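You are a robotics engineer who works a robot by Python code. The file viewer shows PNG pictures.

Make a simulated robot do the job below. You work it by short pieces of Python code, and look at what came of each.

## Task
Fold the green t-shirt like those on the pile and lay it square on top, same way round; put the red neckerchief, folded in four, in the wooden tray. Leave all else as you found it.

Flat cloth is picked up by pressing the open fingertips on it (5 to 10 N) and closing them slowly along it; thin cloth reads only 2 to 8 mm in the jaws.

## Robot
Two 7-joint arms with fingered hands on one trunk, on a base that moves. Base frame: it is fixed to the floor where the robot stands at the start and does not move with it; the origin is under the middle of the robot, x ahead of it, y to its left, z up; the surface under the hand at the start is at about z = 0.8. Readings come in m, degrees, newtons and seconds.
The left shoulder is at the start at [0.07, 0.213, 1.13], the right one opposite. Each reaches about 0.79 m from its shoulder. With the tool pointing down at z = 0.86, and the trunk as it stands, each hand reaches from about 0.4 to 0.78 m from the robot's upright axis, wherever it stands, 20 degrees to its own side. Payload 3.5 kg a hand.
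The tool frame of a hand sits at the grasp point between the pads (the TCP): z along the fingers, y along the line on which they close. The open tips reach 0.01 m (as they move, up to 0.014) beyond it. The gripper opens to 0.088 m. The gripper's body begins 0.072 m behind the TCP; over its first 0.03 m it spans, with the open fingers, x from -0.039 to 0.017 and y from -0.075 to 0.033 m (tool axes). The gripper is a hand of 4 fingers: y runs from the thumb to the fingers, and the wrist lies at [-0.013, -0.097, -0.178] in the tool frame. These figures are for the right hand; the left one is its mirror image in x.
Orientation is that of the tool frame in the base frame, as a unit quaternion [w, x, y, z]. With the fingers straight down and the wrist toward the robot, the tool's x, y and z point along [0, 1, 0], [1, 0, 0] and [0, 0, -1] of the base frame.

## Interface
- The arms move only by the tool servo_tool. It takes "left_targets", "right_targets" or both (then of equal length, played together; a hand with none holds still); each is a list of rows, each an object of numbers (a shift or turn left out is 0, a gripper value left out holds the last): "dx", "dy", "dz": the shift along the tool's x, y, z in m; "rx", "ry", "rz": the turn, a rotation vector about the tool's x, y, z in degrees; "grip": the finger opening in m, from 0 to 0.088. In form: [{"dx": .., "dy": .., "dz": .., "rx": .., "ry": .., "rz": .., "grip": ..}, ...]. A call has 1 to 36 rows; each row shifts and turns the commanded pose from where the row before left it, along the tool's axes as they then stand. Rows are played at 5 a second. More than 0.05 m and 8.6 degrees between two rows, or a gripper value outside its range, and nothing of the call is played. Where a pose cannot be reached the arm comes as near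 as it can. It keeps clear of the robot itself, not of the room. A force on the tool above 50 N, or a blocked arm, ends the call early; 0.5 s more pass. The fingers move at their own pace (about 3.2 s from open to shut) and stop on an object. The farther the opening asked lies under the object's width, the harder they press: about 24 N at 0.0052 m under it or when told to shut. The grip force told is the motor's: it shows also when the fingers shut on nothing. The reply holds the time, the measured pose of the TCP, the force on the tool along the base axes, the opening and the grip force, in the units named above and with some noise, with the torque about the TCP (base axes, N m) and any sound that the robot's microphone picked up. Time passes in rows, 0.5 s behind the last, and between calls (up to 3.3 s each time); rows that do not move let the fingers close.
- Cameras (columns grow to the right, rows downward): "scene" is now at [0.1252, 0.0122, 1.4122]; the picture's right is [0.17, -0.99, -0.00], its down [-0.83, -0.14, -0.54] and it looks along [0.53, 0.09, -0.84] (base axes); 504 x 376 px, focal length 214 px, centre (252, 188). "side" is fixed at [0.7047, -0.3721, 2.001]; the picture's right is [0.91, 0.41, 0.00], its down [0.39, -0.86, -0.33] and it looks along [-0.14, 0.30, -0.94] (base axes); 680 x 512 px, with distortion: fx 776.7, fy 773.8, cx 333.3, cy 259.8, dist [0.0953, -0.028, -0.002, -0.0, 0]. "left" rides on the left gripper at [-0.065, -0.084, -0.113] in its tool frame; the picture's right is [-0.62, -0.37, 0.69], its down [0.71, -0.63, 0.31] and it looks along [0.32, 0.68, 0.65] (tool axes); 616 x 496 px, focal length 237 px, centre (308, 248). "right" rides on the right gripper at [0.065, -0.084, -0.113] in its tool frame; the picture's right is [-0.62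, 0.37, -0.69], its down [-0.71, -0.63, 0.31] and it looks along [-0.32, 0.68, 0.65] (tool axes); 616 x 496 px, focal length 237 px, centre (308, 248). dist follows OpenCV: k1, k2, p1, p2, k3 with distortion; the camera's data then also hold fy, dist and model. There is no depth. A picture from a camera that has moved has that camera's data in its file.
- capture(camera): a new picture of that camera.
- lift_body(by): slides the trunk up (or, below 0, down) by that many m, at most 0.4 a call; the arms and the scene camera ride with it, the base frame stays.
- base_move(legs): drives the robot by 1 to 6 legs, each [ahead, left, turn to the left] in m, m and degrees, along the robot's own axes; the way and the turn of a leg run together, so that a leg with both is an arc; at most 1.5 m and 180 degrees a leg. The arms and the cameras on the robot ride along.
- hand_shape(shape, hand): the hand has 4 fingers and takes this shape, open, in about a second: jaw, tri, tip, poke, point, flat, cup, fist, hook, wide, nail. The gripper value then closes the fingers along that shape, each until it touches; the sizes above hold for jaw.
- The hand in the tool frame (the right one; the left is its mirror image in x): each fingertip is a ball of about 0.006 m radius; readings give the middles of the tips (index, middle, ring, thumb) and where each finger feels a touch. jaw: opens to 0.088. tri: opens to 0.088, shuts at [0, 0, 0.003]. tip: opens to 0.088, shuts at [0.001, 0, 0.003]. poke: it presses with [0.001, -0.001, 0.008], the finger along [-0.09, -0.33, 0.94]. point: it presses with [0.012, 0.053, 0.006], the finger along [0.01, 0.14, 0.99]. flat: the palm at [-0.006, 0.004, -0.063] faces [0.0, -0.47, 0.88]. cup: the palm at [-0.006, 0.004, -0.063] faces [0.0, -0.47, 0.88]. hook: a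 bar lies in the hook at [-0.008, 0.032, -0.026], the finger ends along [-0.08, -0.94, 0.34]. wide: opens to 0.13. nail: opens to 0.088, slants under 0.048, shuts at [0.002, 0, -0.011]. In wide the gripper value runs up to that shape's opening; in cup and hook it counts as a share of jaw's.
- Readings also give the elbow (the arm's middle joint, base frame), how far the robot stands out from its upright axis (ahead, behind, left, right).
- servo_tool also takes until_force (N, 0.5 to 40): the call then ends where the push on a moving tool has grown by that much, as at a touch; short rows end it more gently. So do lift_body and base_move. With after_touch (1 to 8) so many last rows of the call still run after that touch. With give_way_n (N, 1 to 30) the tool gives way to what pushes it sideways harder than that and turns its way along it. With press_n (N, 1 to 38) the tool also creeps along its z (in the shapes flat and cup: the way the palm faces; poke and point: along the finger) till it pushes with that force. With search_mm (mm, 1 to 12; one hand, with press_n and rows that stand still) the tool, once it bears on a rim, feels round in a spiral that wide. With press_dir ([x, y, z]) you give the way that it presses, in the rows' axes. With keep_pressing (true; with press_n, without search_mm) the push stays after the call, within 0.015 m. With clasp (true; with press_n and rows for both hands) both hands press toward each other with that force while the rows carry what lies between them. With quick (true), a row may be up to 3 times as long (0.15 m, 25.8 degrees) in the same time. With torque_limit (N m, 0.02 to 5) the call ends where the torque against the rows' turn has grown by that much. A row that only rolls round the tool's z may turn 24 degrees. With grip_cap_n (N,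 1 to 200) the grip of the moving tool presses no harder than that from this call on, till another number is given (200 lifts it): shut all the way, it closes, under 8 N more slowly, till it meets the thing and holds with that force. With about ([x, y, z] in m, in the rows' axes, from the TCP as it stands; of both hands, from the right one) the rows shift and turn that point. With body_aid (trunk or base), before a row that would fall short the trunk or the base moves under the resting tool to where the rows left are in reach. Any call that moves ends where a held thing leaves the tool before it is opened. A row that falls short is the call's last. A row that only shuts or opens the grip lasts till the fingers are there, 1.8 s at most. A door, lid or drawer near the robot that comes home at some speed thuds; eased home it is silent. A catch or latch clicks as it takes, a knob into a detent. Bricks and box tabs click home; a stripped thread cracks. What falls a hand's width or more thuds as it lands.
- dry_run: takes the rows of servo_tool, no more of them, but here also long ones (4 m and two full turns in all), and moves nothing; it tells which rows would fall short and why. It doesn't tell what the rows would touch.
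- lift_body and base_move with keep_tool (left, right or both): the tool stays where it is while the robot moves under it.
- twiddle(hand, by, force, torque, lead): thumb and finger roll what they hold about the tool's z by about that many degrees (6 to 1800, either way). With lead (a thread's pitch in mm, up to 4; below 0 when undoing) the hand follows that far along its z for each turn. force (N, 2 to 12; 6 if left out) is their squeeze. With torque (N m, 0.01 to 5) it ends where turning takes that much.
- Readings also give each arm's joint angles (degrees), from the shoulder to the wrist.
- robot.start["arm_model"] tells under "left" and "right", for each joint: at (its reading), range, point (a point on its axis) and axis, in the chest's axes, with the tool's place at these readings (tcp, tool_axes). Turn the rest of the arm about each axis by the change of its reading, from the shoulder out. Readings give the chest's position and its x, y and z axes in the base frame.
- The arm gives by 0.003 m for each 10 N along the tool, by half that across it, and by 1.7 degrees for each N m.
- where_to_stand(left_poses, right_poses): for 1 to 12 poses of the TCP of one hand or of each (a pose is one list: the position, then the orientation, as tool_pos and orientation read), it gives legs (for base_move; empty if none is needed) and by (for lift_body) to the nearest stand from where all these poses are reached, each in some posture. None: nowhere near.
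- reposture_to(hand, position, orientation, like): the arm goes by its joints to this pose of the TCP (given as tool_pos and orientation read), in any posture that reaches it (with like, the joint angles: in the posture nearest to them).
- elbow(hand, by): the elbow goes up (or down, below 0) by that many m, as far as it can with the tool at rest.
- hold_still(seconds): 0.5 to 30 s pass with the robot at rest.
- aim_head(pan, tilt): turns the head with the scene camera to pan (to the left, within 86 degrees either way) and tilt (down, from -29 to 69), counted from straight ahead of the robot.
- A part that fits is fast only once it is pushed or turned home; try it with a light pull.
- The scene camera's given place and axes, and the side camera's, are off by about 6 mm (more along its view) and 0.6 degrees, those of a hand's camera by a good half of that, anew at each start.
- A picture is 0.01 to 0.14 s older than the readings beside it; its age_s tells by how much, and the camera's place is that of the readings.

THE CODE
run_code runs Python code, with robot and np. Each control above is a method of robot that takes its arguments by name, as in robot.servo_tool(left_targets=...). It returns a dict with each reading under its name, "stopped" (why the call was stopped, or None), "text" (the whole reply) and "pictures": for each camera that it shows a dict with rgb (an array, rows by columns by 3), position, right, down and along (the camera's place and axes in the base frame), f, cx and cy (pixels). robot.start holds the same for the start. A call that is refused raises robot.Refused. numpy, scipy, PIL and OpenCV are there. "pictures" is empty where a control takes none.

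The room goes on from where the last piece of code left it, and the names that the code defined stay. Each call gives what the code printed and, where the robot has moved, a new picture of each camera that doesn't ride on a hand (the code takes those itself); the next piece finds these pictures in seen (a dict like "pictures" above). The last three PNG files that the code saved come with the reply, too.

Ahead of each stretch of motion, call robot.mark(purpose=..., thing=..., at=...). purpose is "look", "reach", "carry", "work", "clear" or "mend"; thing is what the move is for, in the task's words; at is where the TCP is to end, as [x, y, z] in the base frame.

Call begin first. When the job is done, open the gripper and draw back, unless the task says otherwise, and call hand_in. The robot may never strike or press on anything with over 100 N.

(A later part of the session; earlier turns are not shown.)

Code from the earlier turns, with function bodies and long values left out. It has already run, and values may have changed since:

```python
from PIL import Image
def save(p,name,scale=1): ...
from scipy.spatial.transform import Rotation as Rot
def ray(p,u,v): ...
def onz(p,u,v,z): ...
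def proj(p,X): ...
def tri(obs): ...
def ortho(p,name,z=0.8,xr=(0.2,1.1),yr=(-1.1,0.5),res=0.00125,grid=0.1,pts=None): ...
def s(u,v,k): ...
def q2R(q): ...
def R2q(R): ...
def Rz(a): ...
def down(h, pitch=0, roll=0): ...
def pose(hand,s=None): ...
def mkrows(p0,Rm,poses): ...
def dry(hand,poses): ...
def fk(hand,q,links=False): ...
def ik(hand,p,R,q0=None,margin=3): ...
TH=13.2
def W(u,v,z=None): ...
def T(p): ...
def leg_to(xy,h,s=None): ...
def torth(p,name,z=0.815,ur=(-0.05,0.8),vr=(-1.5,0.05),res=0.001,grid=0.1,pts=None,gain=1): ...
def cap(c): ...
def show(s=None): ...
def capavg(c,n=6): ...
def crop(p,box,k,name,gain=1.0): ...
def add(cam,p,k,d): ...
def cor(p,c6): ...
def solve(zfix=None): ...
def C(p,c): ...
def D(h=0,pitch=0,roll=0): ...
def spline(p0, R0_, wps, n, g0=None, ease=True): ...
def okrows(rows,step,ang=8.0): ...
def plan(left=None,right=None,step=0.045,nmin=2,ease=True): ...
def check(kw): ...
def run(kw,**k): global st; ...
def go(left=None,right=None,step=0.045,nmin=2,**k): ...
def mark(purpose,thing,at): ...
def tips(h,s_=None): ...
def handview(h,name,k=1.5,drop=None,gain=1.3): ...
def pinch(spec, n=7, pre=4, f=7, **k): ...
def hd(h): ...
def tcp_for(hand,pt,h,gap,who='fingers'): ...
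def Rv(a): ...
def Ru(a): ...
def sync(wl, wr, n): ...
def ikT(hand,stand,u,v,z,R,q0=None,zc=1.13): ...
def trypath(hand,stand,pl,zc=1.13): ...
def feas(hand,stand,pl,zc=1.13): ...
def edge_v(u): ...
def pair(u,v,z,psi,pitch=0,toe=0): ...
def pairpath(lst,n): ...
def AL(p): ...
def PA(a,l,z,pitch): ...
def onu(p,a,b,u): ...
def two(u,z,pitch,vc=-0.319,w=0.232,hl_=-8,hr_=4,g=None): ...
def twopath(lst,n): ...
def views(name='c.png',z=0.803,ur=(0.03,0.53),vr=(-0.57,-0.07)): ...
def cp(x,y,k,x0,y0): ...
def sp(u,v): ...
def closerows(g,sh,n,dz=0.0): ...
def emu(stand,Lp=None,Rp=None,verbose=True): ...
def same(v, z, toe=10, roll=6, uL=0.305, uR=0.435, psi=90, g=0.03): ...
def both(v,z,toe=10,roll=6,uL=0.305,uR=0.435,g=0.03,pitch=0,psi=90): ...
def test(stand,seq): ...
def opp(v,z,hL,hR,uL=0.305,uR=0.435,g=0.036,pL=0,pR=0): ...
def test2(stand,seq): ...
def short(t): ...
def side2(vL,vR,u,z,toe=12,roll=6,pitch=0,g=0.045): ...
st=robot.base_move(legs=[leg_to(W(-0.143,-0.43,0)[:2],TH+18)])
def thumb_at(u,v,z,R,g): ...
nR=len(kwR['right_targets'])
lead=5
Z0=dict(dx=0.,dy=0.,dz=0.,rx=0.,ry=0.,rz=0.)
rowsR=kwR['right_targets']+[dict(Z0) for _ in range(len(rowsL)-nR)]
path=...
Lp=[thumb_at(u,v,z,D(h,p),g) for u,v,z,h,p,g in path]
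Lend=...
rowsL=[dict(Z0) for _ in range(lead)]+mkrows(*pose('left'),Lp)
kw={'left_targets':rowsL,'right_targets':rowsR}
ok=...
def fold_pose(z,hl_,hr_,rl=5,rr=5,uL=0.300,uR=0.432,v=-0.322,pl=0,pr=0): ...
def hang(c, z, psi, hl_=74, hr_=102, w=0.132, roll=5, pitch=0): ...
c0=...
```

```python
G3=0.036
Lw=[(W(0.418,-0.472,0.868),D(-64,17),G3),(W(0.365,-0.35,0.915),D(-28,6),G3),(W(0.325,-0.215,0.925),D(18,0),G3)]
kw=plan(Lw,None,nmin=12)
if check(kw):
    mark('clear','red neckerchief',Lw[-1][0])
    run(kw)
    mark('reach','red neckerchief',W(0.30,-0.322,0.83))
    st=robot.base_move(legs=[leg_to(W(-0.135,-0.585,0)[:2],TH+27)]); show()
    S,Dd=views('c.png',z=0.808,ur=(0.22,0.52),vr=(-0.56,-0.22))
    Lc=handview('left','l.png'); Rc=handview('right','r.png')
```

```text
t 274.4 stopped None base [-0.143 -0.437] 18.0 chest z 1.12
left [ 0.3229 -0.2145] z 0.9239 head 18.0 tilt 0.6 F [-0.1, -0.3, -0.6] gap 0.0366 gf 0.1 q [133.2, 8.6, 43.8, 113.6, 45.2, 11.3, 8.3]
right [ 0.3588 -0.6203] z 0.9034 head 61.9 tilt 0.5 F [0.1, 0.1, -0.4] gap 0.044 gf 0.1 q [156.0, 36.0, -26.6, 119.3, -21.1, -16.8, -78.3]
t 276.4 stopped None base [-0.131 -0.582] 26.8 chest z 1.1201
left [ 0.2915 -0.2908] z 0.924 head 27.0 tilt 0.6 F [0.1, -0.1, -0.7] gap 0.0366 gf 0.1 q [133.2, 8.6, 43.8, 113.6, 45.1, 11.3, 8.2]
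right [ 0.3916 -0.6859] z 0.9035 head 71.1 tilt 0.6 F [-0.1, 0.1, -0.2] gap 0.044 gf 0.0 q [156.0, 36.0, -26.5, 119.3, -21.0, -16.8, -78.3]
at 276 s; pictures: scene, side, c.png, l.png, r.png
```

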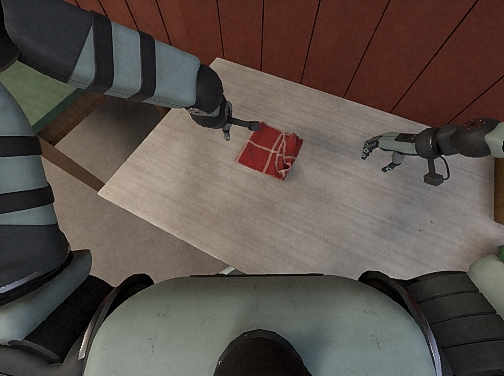

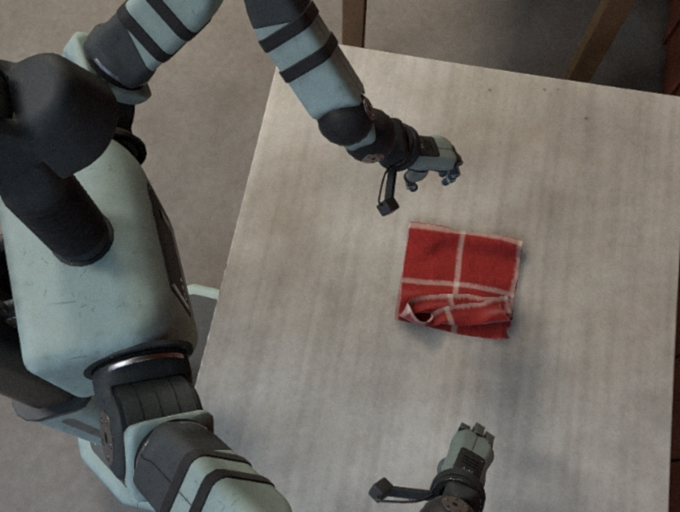

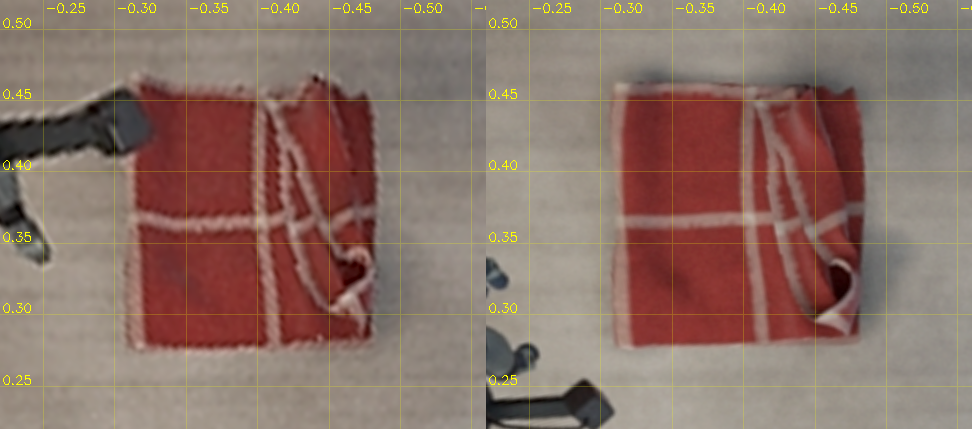

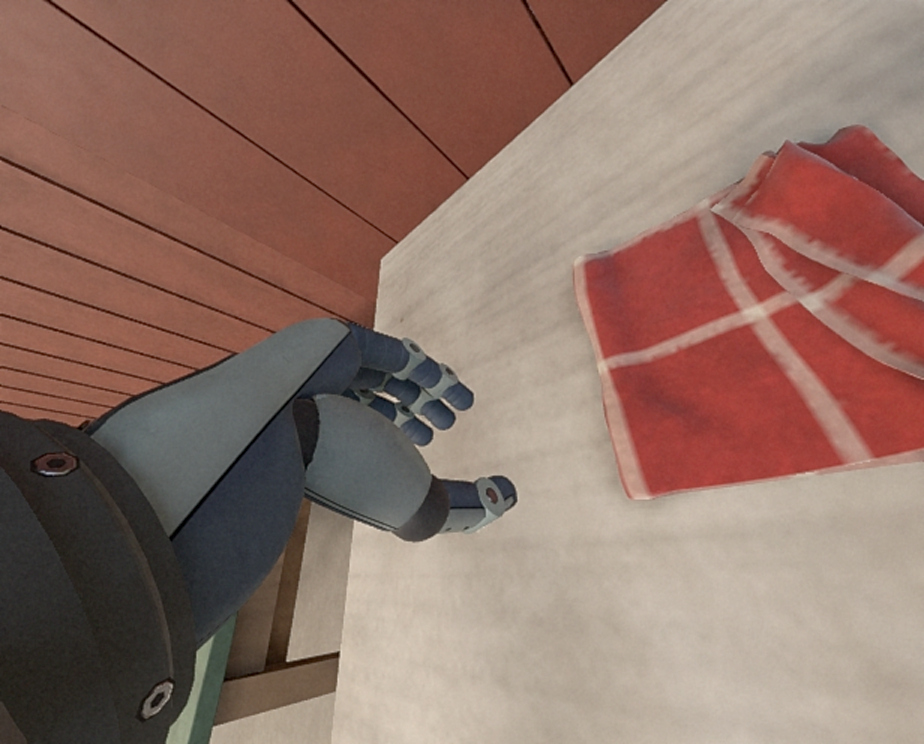

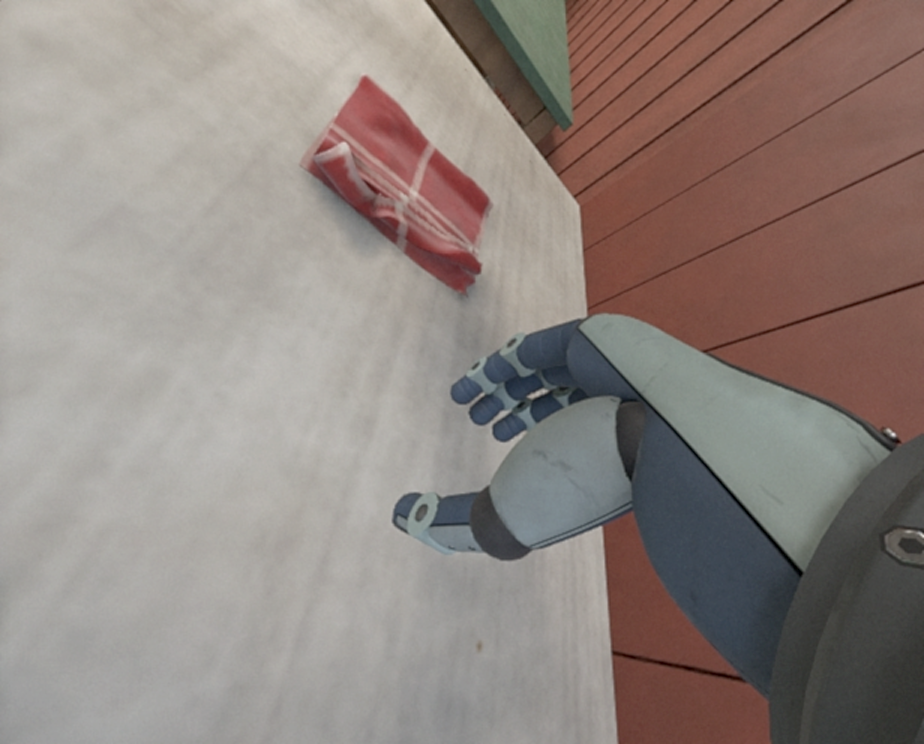

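```python
RL,RR=D(74,1,-5),D(102,1,5)
Lw=[(W(0.298,-0.312,0.895),D(55,1,-3),G3),(W(0.304,-0.322,0.86),D(72,1,-5),G3),(W(0.305,-0.323,0.834),RL,G3)]
Rw=[(W(0.435,-0.48,0.90),D(88,1,3),G3),(W(0.438,-0.345,0.868),D(100,1,5),G3),(W(0.434,-0.323,0.837),RR,G3)]
kw=sync(Lw,Rw,16)
if check(kw):
    mark('reach','red neckerchief',Rw[-1][0])
    run(kw); print(np.round([np.r_[T(t),t[2]] for h in ('left','right') for t in tips(h)],4))
    Lc=handview('left','l.png',drop=0.805); Rc=handview('right','r.png',drop=0.805)
    S=C(capavg('scene',3),'scene')
    pts=[T(t) for h in ('left','right') for t in tips(h)]
    ims=[torth(p,None,z=0.807,ur=(0.26,0.49),vr=(-0.42,-0.26),res=0.00032,grid=0.02,gain=1.3,pts=pts) for p in (S,Lc,Rc)]
    Image.fromarray(np.hstack(ims)).save('c.png')
```

```text
t 280.6 stopped None base [-0.131 -0.582] 26.8 chest z 1.12
left [ 0.3043 -0.3227] z 0.834 head 74.2 tilt 5.0 F [-0.2, -0.2, -0.6] gap 0.0366 gf 0.1 q [115.0, -17.1, 44.3, 90.2, 68.8, -1.5, 60.3]
right [ 0.4339 -0.3232] z 0.8367 head 102.1 tilt 5.2 F [-0.1, -0.1, -0.1] gap 0.0344 gf 0.0 q [97.1, 2.1, 23.0, 41.8, -22.1, -47.6, -56.3]
[[ 0.3159 -0.3005  0.8318]
 [ 0.3014 -0.2969  0.8306]
 [ 0.289  -0.2932  0.8327]
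 [ 0.2973 -0.3465  0.8313]
 [ 0.4241 -0.3014  0.8352]
 [ 0.4371 -0.2978  0.8337]
 [ 0.4511 -0.295   0.8348]
 [ 0.4384 -0.3467  0.833 ]]
at 281 s; pictures: scene, side, l.png, r.png, c.png
```

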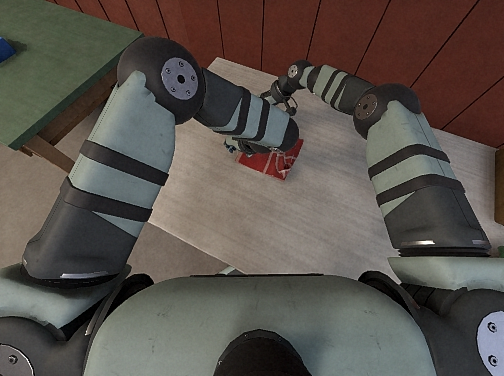

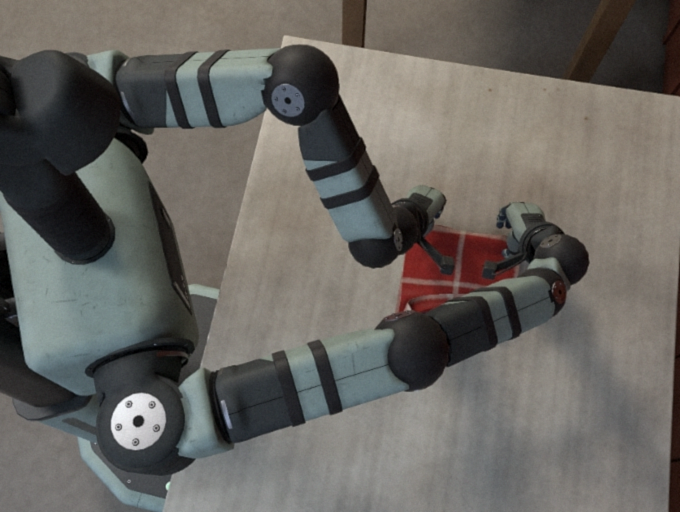

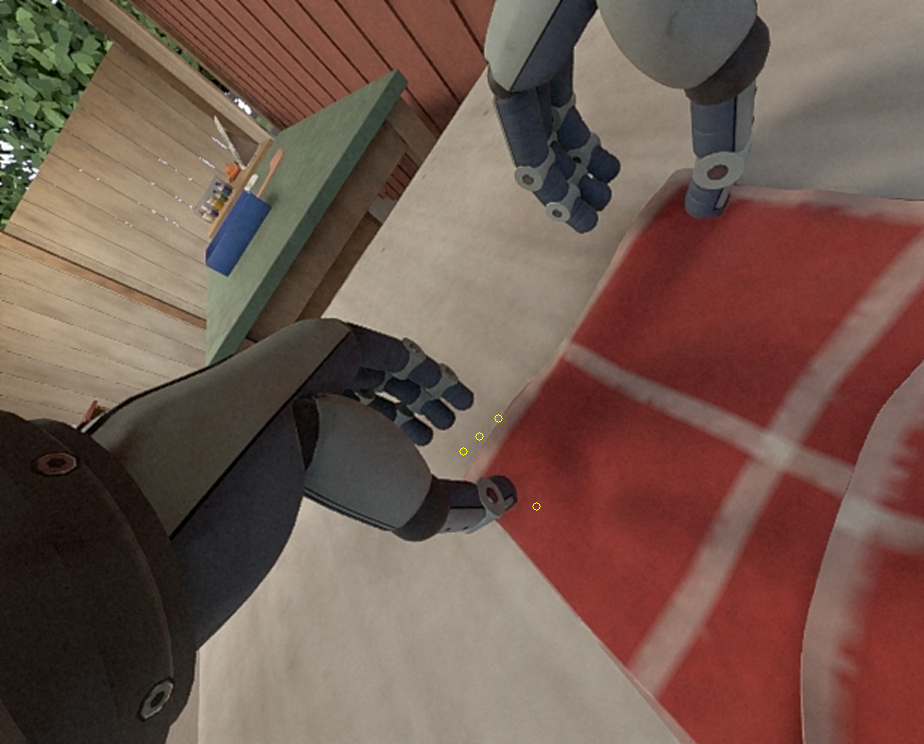

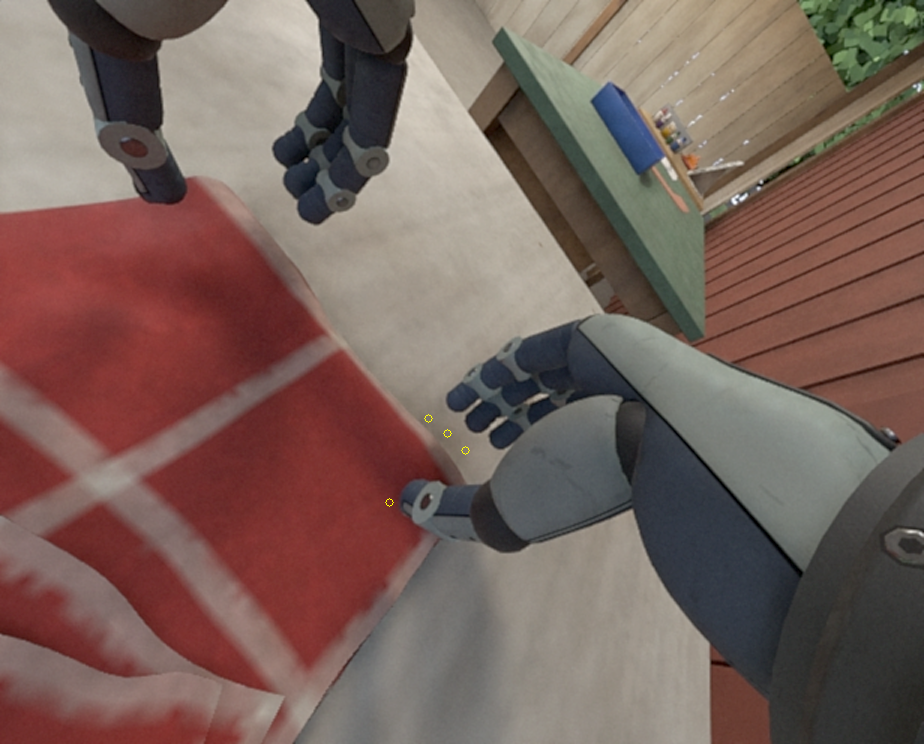

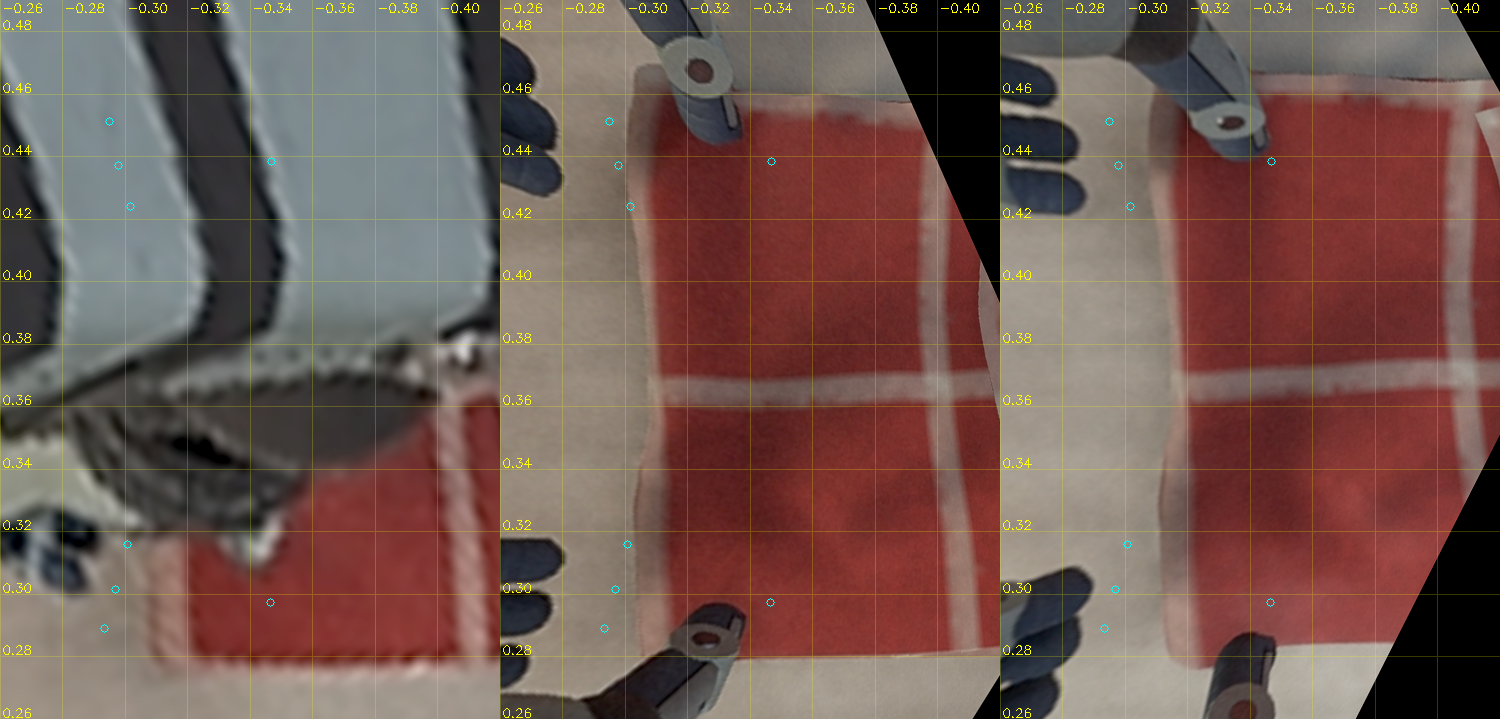

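```python
G4=0.040
Lw=[(W(0.3055,-0.3215,0.8135),D(74,1,-4),G4)]
Rw=[(W(0.4345,-0.3235,0.8165),D(102,0.5,4),G4)]
kw=sync(Lw,Rw,4)
deep=plan([(Lw[0][0]-[0,0,0.008],Lw[0][1])],[(Rw[0][0]-[0,0,0.008],Rw[0][1])])
if check(deep) and check(kw):
    mark('reach','red neckerchief',Rw[-1][0])
    run(kw); print(np.round([np.r_[T(t),t[2]] for h in ('left','right') for t in tips(h)],4))
    mark('reach','red neckerchief',W(0.438,-0.341,0.812))
    pinch({'left':(G4,0.9),'right':(G4,0.9)},n=9,pre=4,f=4.5,grip_cap_n=12)
    print(st['left_fingertips'],st['right_fingertips'])
    Lc=handview('left','l.png'); Rc=handview('right','r.png')
```

```text
t 281.9 stopped None base [-0.131 -0.582] 26.8 chest z 1.12
left [ 0.306  -0.3221] z 0.8137 head 73.9 tilt 4.1 F [-0.3, -0.4, -0.6] gap 0.0396 gf 0.0 q [111.8, -18.5, 42.1, 87.4, 67.8, -0.7, 59.4]
right [ 0.4349 -0.3227] z 0.8166 head 102.1 tilt 3.8 F [0.2, -0.3, -0.2] gap 0.0381 gf 0.0 q [94.7, 1.1, 21.9, 40.3, -21.8, -45.8, -57.5]
[[ 0.3182 -0.2978  0.812 ]
 [ 0.3041 -0.2947  0.8099]
 [ 0.2913 -0.2906  0.812 ]
 [ 0.299  -0.3479  0.8111]
 [ 0.4244 -0.298   0.8137]
 [ 0.4377 -0.2962  0.8125]
 [ 0.4525 -0.2917  0.8137]
 [ 0.4409 -0.3485  0.8136]]
t 285.4 stopped None base [-0.131 -0.582] 26.8 chest z 1.12
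left [ 0.3023 -0.3382] z 0.8071 head 73.7 tilt 4.4 F [1.2, 1.7, 4.7] gap 0.0122 gf 12.4 q [110.6, -20.9, 42.6, 86.6, 68.9, -0.8, 61.5]
right [ 0.437  -0.3395] z 0.81 head 102.2 tilt 3.8 F [-2.7, 1.5, 5.2] gap 0.0104 gf 12.0 q [95.6, 3.2, 20.4, 43.9, -23.4, -43.8, -58.7]
[[-0.005, 0.0083, 0.002], [0.0088, 0.0119, 0.0028], [0.0235, 0.0072, 0.0001], [-0.0015, -0.0031, -0.0018]] [[0.0051, 0.0094, 0.0022], [-0.0096, 0.0101, 0.0016], [-0.0241, 0.0064, 0.0001], [0.0012, -0.003, -0.0006]]
at 286 s; pictures: scene, side, l.png, r.png
```

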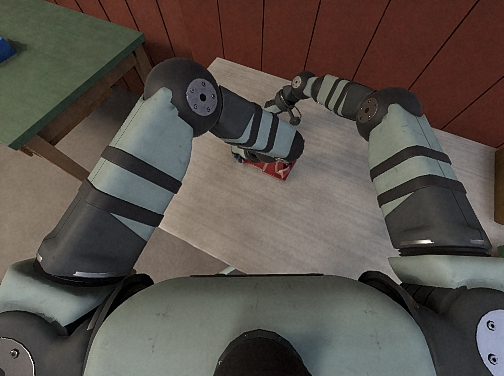

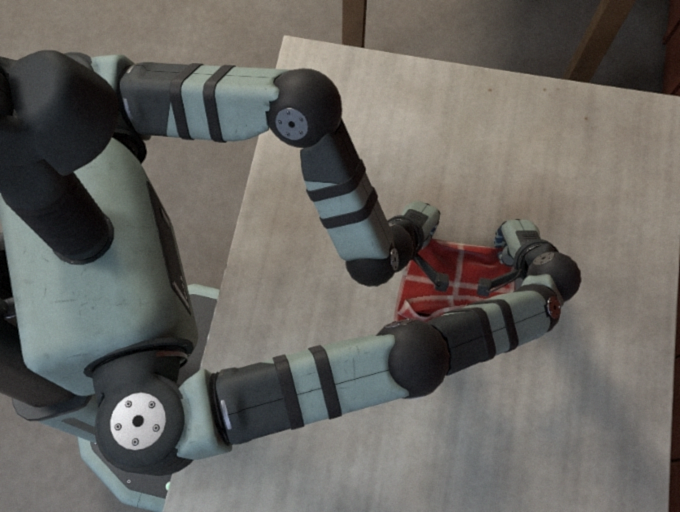

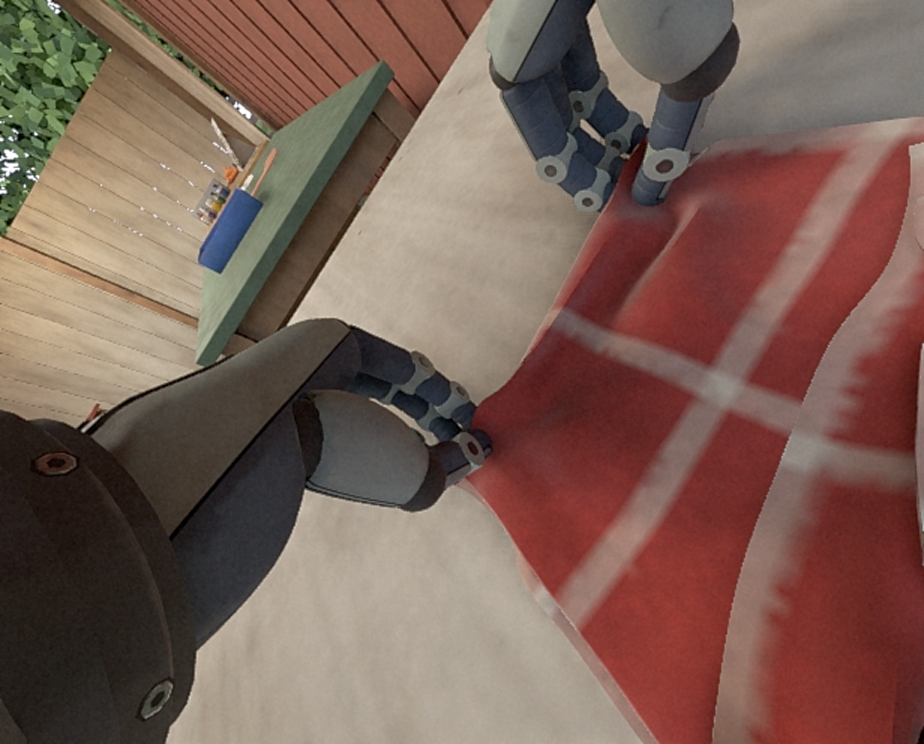

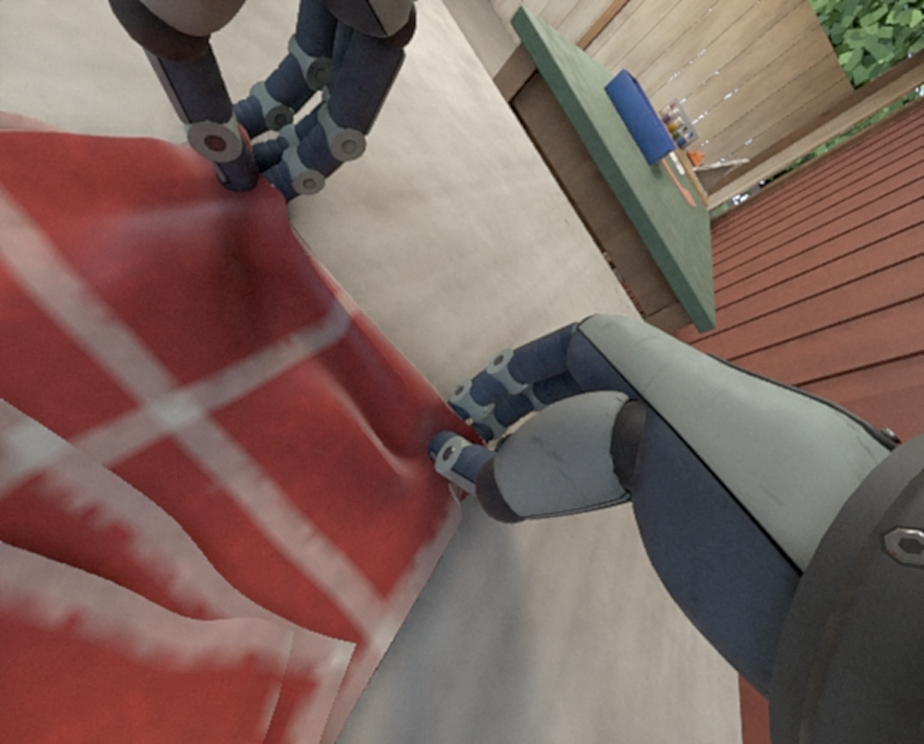

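```python
pL,RL0=pose('left'); pR,RR0=pose('right'); cB=(pL+pR)/2; oL,oR=pL-cB,pR-cB
ax0=np.r_[(pL-pR)[:2],0]; ax0/=np.linalg.norm(ax0)
def pk(u,v,z,psi,pitch=0,spread=0):
    Q=Rz(psi); Pm=Rot.from_rotvec(-np.radians(pitch)*(Q@ax0)).as_matrix(); c=W(u,v,z); s_=Q@ax0*spread/2
    return (c+Q@oL+s_,Pm@Q@RL0),(c+Q@oR-s_,Pm@Q@RR0)
def pkpath(lst,n):
    ps=[pk(*a) for a in lst]; return sync([p[0] for p in ps],[p[1] for p in ps],n)
c0=T(cB); print(c0,cB[2],np.round(pk(0,0,1,-90,10)[0][1][:,2],2))
lst=[(c0[0],c0[1]-0.003,0.85,0,0),(c0[0]+0.002,c0[1]-0.012,0.92,-3,2),(0.38,-0.355,0.99,-16,5),(0.39,-0.35,1.04,-40,8),(0.40,-0.335,1.06,-63,10)]
kw=pkpath(lst,22)
if check(kw):
    mark('carry','red neckerchief',pk(*lst[-1])[1][0])
    run(kw)
    Lc=handview('left','l.png'); Rc=handview('right','r.png')
    S=C(capavg('scene',4),'scene'); Image.fromarray(crop(S,(180,20,330,170),6,None,1.4)).save('s.png')
```

```text
[ 0.36964865 -0.33881136] 0.8085500000000001 [ 0.19 -0.04 -0.98]
t 291.8 stopped None base [-0.131 -0.582] 26.8 chest z 1.1203
left [ 0.3695 -0.2745] z 1.0549 head 10.7 tilt 10.8 F [0.6, -1.1, -0.6] gap 0.0033 gf 11.7 q [140.1, 16.0, 46.6, 98.7, 34.3, 0.2, -20.1]
right [ 0.431  -0.3963] z 1.0588 head 39.3 tilt 10.3 F [-1.1, 1.3, 0.4] gap 0.0096 gf 12.3 q [152.9, 4.7, 20.8, 102.8, 11.2, -4.2, -6.8]
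at 293 s; pictures: scene, side, l.png, r.png, s.png
```

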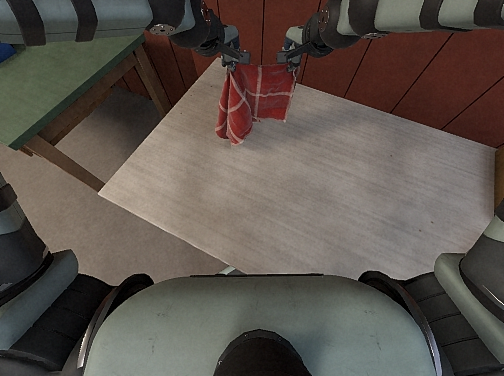

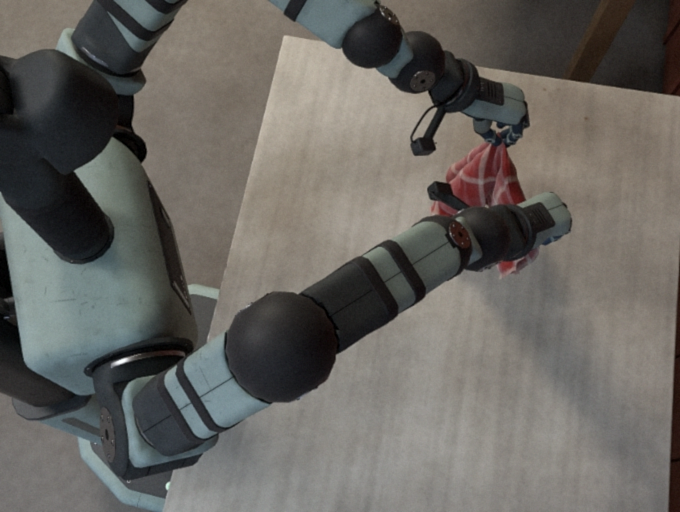

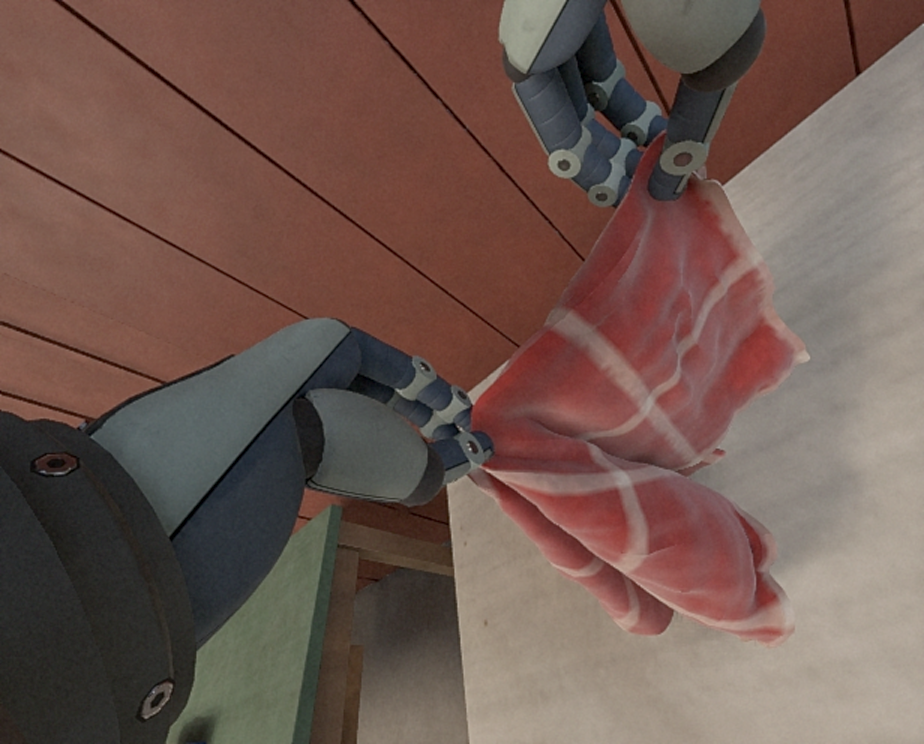

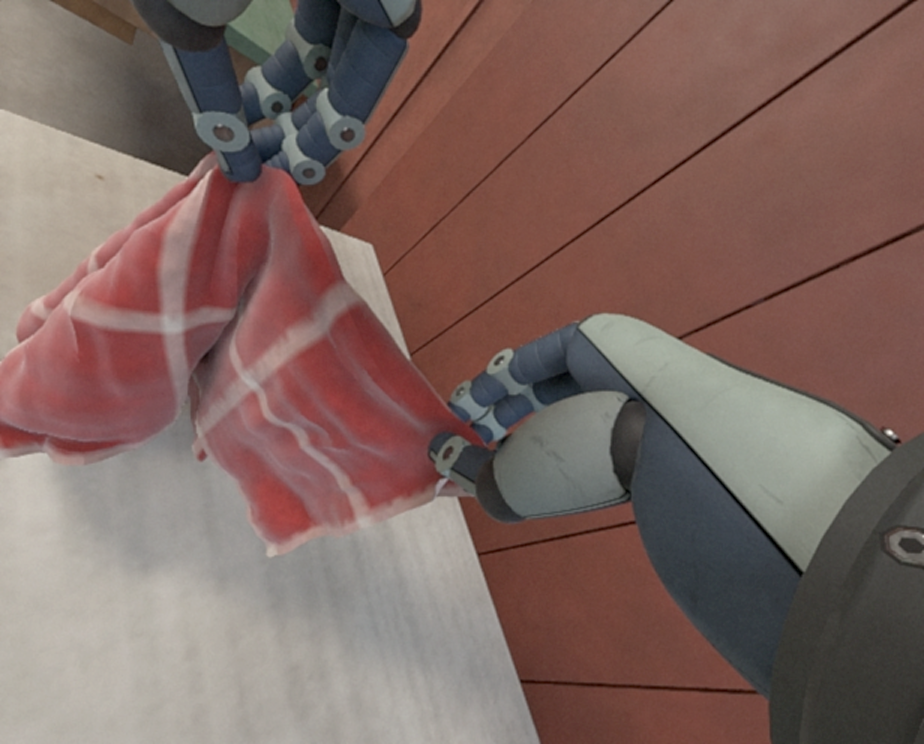

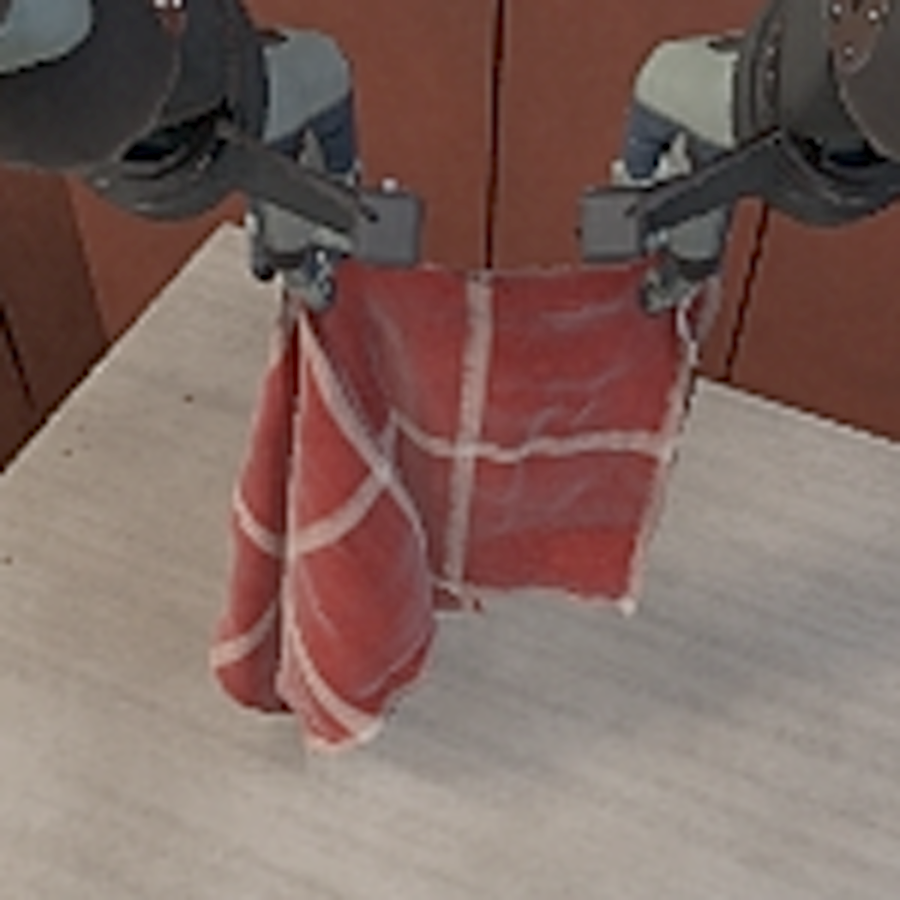

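```python
Lc=C(capavg('left',5),'left'); Rc=C(capavg('right',5),'right'); Dd=C(capavg('side',5),'side'); S=C(capavg('scene',6),'scene')
crop(Lc,(280,70,560,450),3,'zl.png',1.2); crop(Rc,(0,80,340,390),3,'zr.png',1.2)
a=crop(Dd,(410,110,570,300),5,None,1.4); b=crop(S,(205,55,305,150),10,None,1.4)
Image.fromarray(np.hstack([a,b])).save('zs.png')
```

```text
at 293 s; pictures: zl.png, zr.png, zs.png
```

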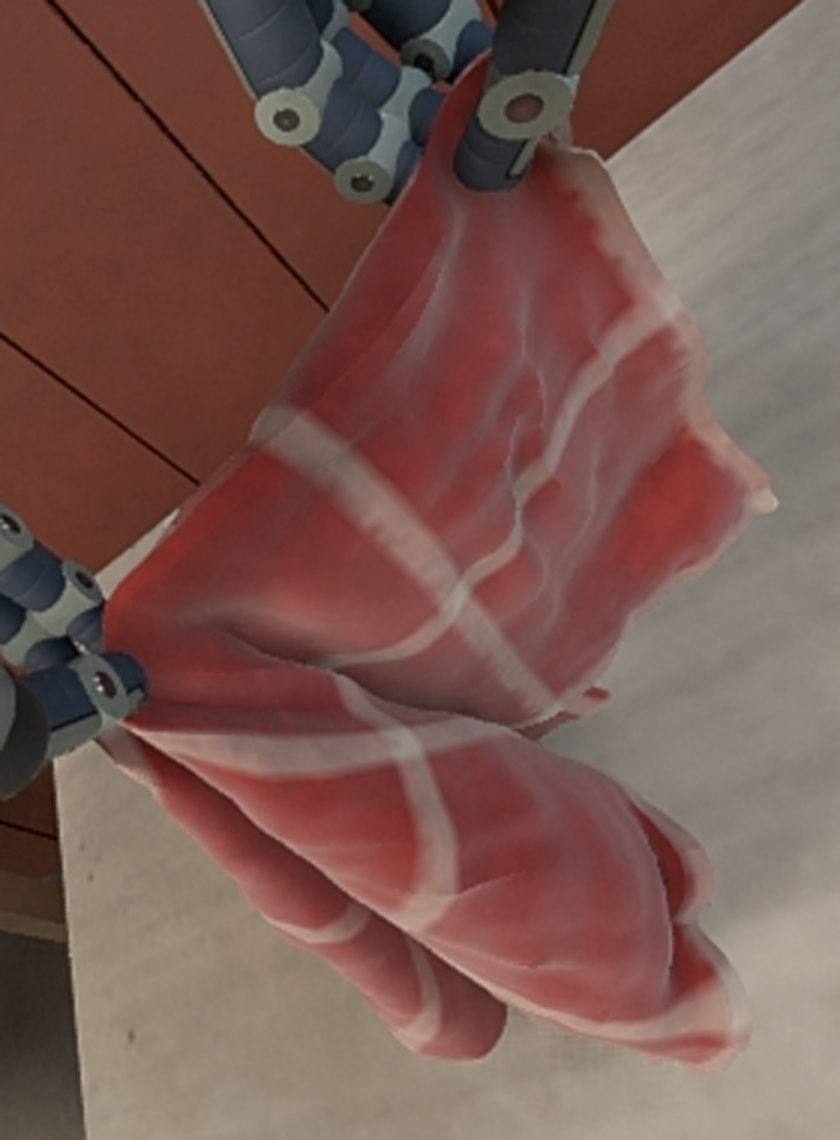

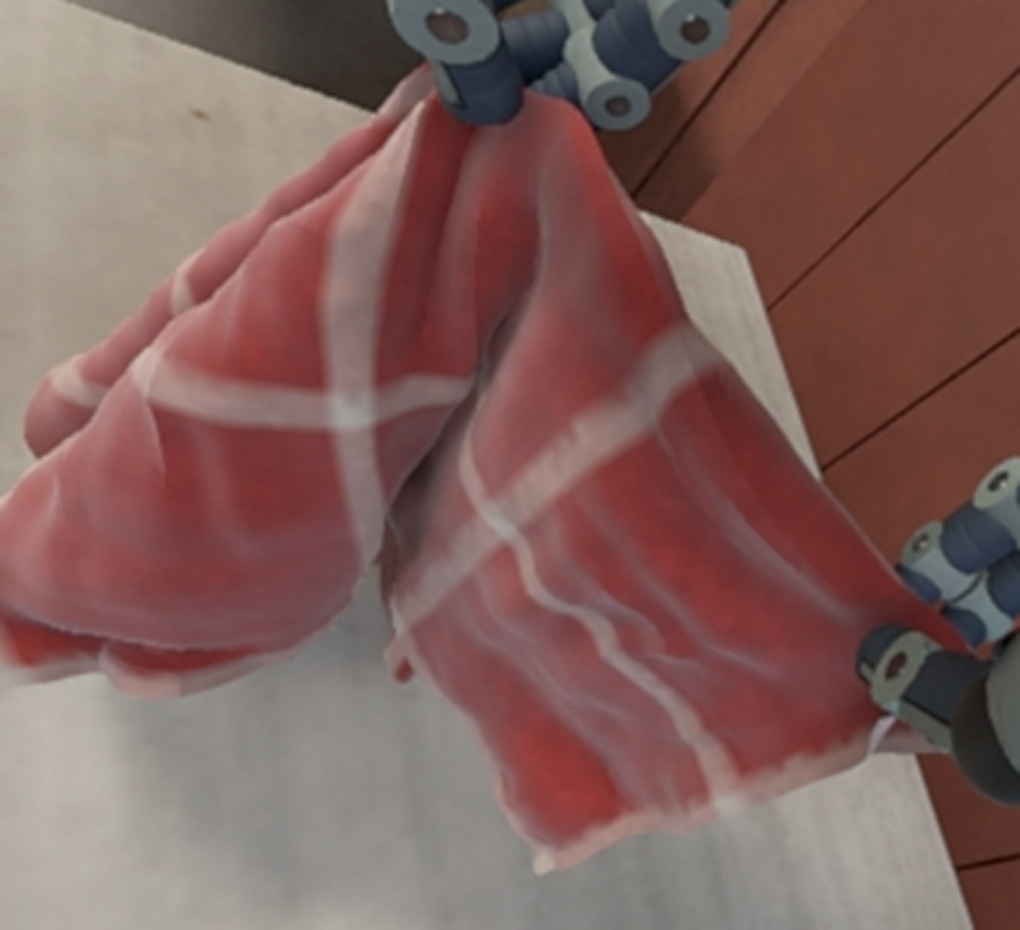

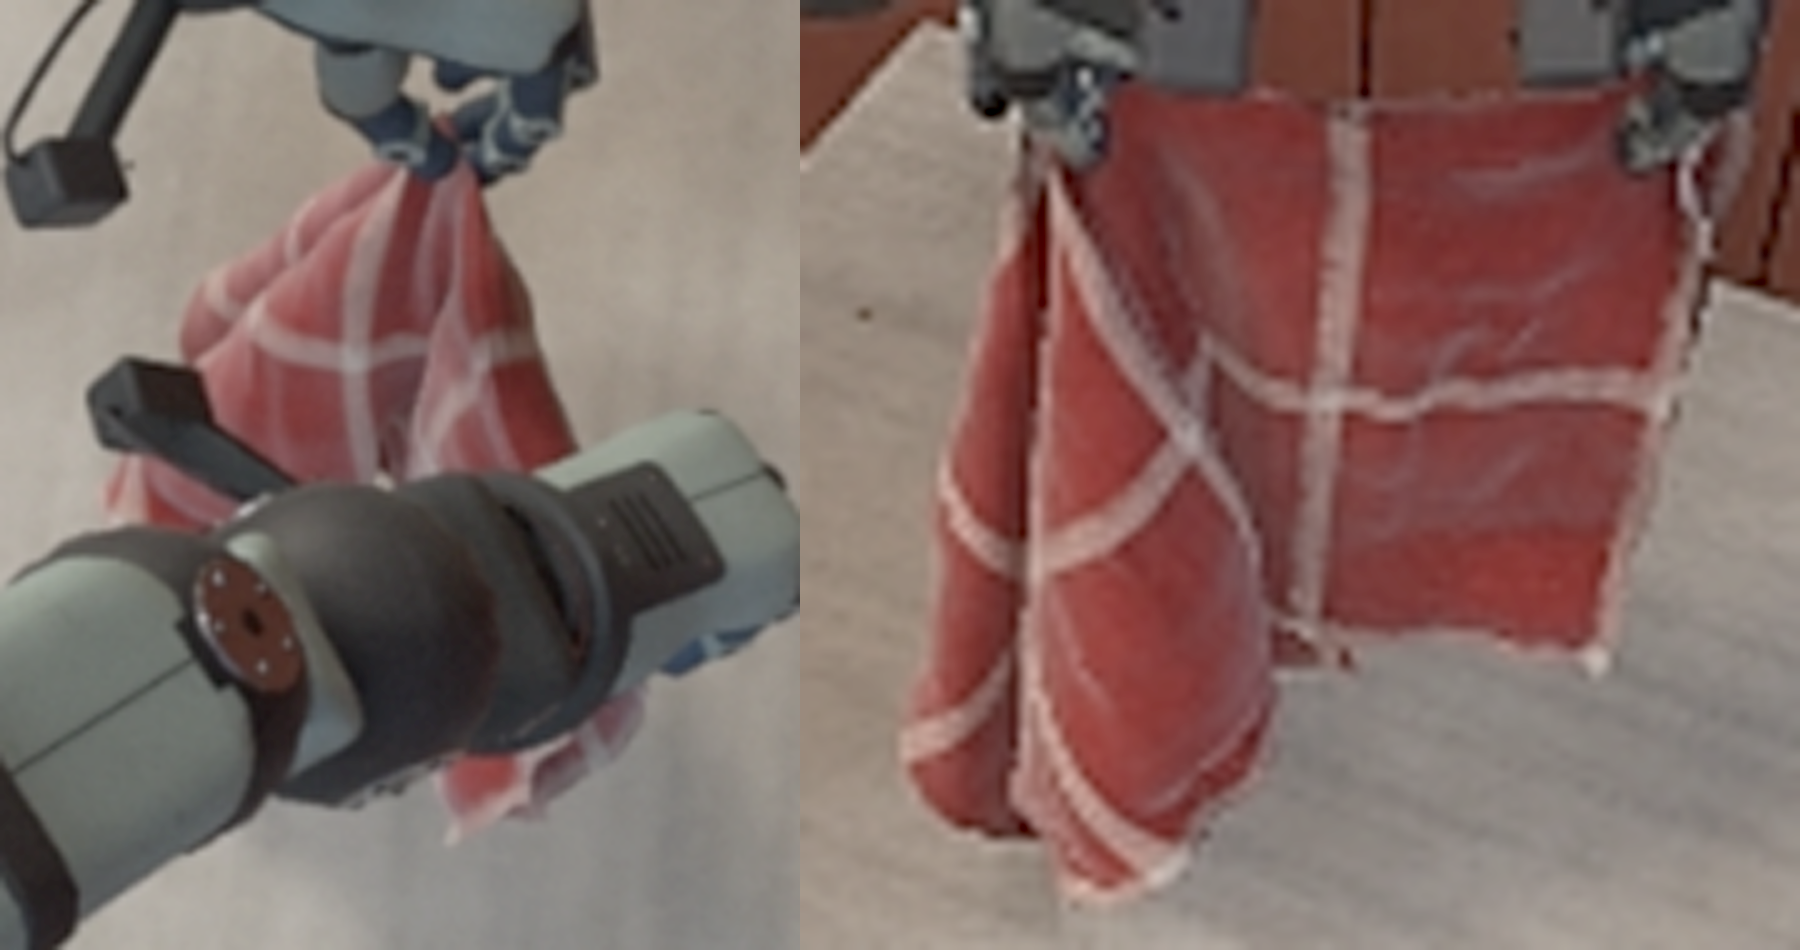

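```python
bu,bv=T(st['robot x, y, heading']); bh=st['robot x, y, heading'][2]-TH
def rf(f,l): return np.array([bu,bv])+f*hd(bh)+l*hd(bh+90)
def pairpose(c,z,h,w=0.135,toe=14,roll=4,pitch=0,g=None):
    d=hd(h+90)*w/2; Pm=Rot.from_rotvec(-np.radians(pitch)*np.r_[hd(TH+h+90),0]).as_matrix()
    return (W(c[0]+d[0],c[1]+d[1],z),Pm@D(h-toe,0,-roll),g),(W(c[0]-d[0],c[1]-d[1],z+0.002),Pm@D(h+toe,0,roll),g)
for a in (-35,-45,-55):
  for f,l in ((0.50,0.0),(0.54,0.0),(0.50,0.05),(0.54,0.05),(0.52,-0.04)):
    E=rf(f,l); h=bh+a; cF=E+0.085*hd(h+90)+0.058*hd(h); cT=cF-0.16*hd(h)+0.02*hd(h+90); psi=h-90
    ps=[pk(*(cT+0.05*hd(h+90)),1.0,psi+10,5),pk(*cT,0.965,psi,3),pk(*cF,0.82,psi,0),pk(*cF,0.88,psi,0),pairpose(E,0.88,h+90),pairpose(E,0.808,h+90),pairpose(E+0.03*hd(h+90),0.95,h+90),pairpose(rf(0.6,0),1.17,bh+10,pitch=15)]
    kw={'left_targets':mkrows(*pose('left'),[p[0] for p in ps]),'right_targets':mkrows(*pose('right'),[p[1] for p in ps])}
    print(a,f,l,np.round(E,2),short(robot.dry_run(**kw)['text']))
```

```text
-35 0.5 0.0 [ 0.32 -0.36] right : row 1, 2 (row 1: the arm would meet the robot's body; short by 0.012 m and 1.0 degrees
-35 0.54 0.0 [ 0.35 -0.34] right : row 1, 2 (row 1: the arm would meet the robot's body; short by 0.011 m and 1.0 degrees
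-35 0.5 0.05 [ 0.29 -0.31] right : row 1, 2, 3 (row 1: the arm would meet the robot's body; short by 0.06 m and 5.0 degrees
-35 0.54 0.05 [ 0.33 -0.29] right : row 1, 2, 3 (row 1: the arm would meet the robot's body; short by 0.058 m and 5.0 degrees
-35 0.52 -0.04 [ 0.35 -0.38] OK
-45 0.5 0.0 [ 0.32 -0.36] right : row 1, 2, 3 (row 1: the arm would meet the robot's body; short by 0.048 m and 7.0 degrees
-45 0.54 0.0 [ 0.35 -0.34] left : row 3, 4 (row 3: the arm is stretched; short by 0.029 m and 0.0 degrees | right : row 1, 2, 3 (row 1: the arm would meet the robot's body; short by 0.034 m and 5.0 degrees
-45 0.5 0.05 [ 0.29 -0.31] right : row 1, 2, 3 (row 1: the arm would meet the robot's body; short by 0.083 m and 10.0 degrees
-45 0.54 0.05 [ 0.33 -0.29] left : row 3, 4 (row 3: the arm is stretched; short by 0.029 m and 0.0 degrees | right : row 1, 2, 3 (row 1: the arm would meet the robot's body; short by 0.08 m and 10.0 degrees
-45 0.52 -0.04 [ 0.35 -0.38] left : row 3 (row 3: the arm is stretched; short by 0.005 m and 0.0 degrees | right : row 1, 2 (row 1: the arm would meet the robot's body; short by 0.01 m and 2.0 degrees
-55 0.5 0.0 [ 0.32 -0.36] left : row 3, 4 (row 3: the arm is stretched; short by 0.014 m and 0.0 degrees | right : row 1, 2, 3 (row 1: the arm would meet the robot's body; short by 0.057 m and 12.0 degrees
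-55 0.54 0.0 [ 0.35 -0.34] left : row 3, 4, 5 (row 3: the arm is stretched; short by 0.092 m and 1.0 degrees | right : row 1, 2, 3 (row 1: the arm would meet the robot's body; short by 0.062 m and 13.0 degrees
-55 0.5 0.05 [ 0.29 -0.31] left : row 3 (row 3: the arm is stretched; short by 0.009 m and 0.0 degrees | right : row 1, 2, 3 (row 1: the arm would meet the robot's body; short by 0.092 m and 16.0 degrees
-55 0.54 0.05 [ 0.33 -0.29] left : row 3, 4 (row 3: the arm is stretched; short by 0.095 m and 1.0 degrees | right : row 1, 2, 3 (row 1: the arm would meet the robot's body; short by 0.09 m and 16.0 degrees
-55 0.52 -0.04 [ 0.35 -0.38] left : row 3, 4 (row 3: the arm is stretched; short by 0.057 m and 1.0 degrees | right : row 1, 2, 3 (row 1: the arm would meet the robot's body; short by 0.031 m and 8.0 degrees
at 293 s; pictures: scene, side
```

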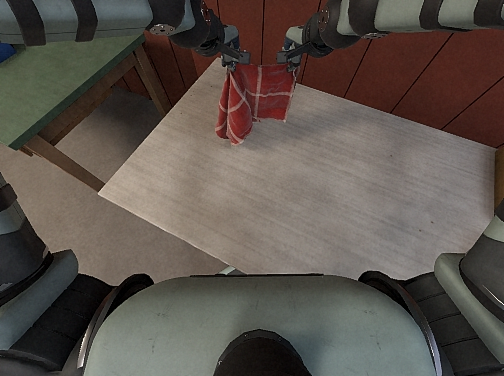

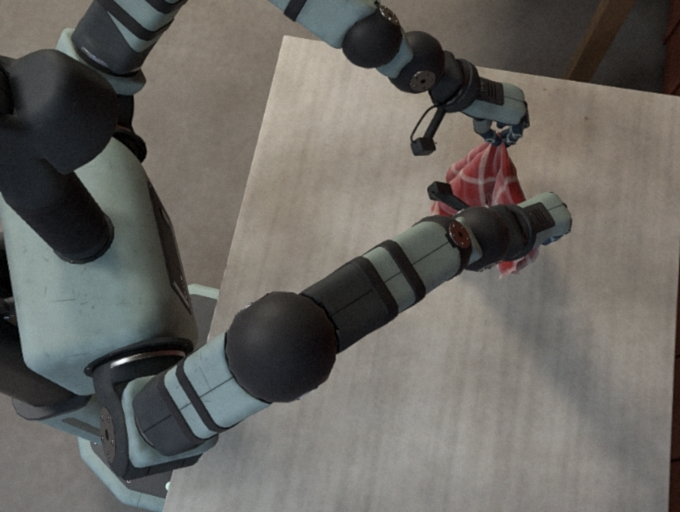

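```python
h=bh-35; psi=h-90; E=rf(0.52,-0.05); cF=E+0.085*hd(h+90)+0.058*hd(h); cT=cF-0.16*hd(h)+0.015*hd(h+90)
lst=[(*(cT+0.055*hd(h+90)+0.03*hd(h)),1.06,psi+16,6),(*(cT+0.035*hd(h+90)),1.02,psi+6,4),(*cT,0.965,psi+1,3),(*(cF-0.08*hd(h)+0.005*hd(h+90)),0.885,psi,2),(*(cF-0.02*hd(h)),0.835,psi,1),(*cF,0.822,psi,0)]
print(np.round(lst,3))
kw=pkpath(lst,26)
if check(kw):
    mark('mend','red neckerchief',pk(*lst[-1])[1][0])
    run(kw)
    S,Dd=views('c.png',z=0.808,ur=(0.13,0.55),vr=(-0.5,-0.02))
    Lc=handview('left','l.png'); Rc=handview('right','r.png')
```

```text
[[  0.307  -0.229   1.06  -82.2     6.   ]
 [  0.274  -0.244   1.02  -92.2     4.   ]
 [  0.269  -0.279   0.965 -97.2     3.   ]
 [  0.347  -0.3     0.885 -98.2     2.   ]
 [  0.406  -0.314   0.835 -98.2     1.   ]
 [  0.426  -0.316   0.822 -98.2     0.   ]]
t 299.7 stopped None base [-0.131 -0.582] 26.8 chest z 1.1201
left [ 0.4368 -0.2499] z 0.8207 head -24.5 tilt 4.5 F [-0.2, -1.2, -0.3] gap 0.0033 gf 11.8 q [96.4, 6.4, 38.9, 48.2, 5.6, -30.5, -62.0]
right [ 0.4149 -0.383 ] z 0.8236 head 4.0 tilt 3.6 F [0.2, 0.7, -0.3] gap 0.0092 gf 12.1 q [114.5, -5.8, 34.7, 88.4, 47.1, 9.7, 27.4]
at 300 s; pictures: scene, side, c.png, l.png, r.png
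```

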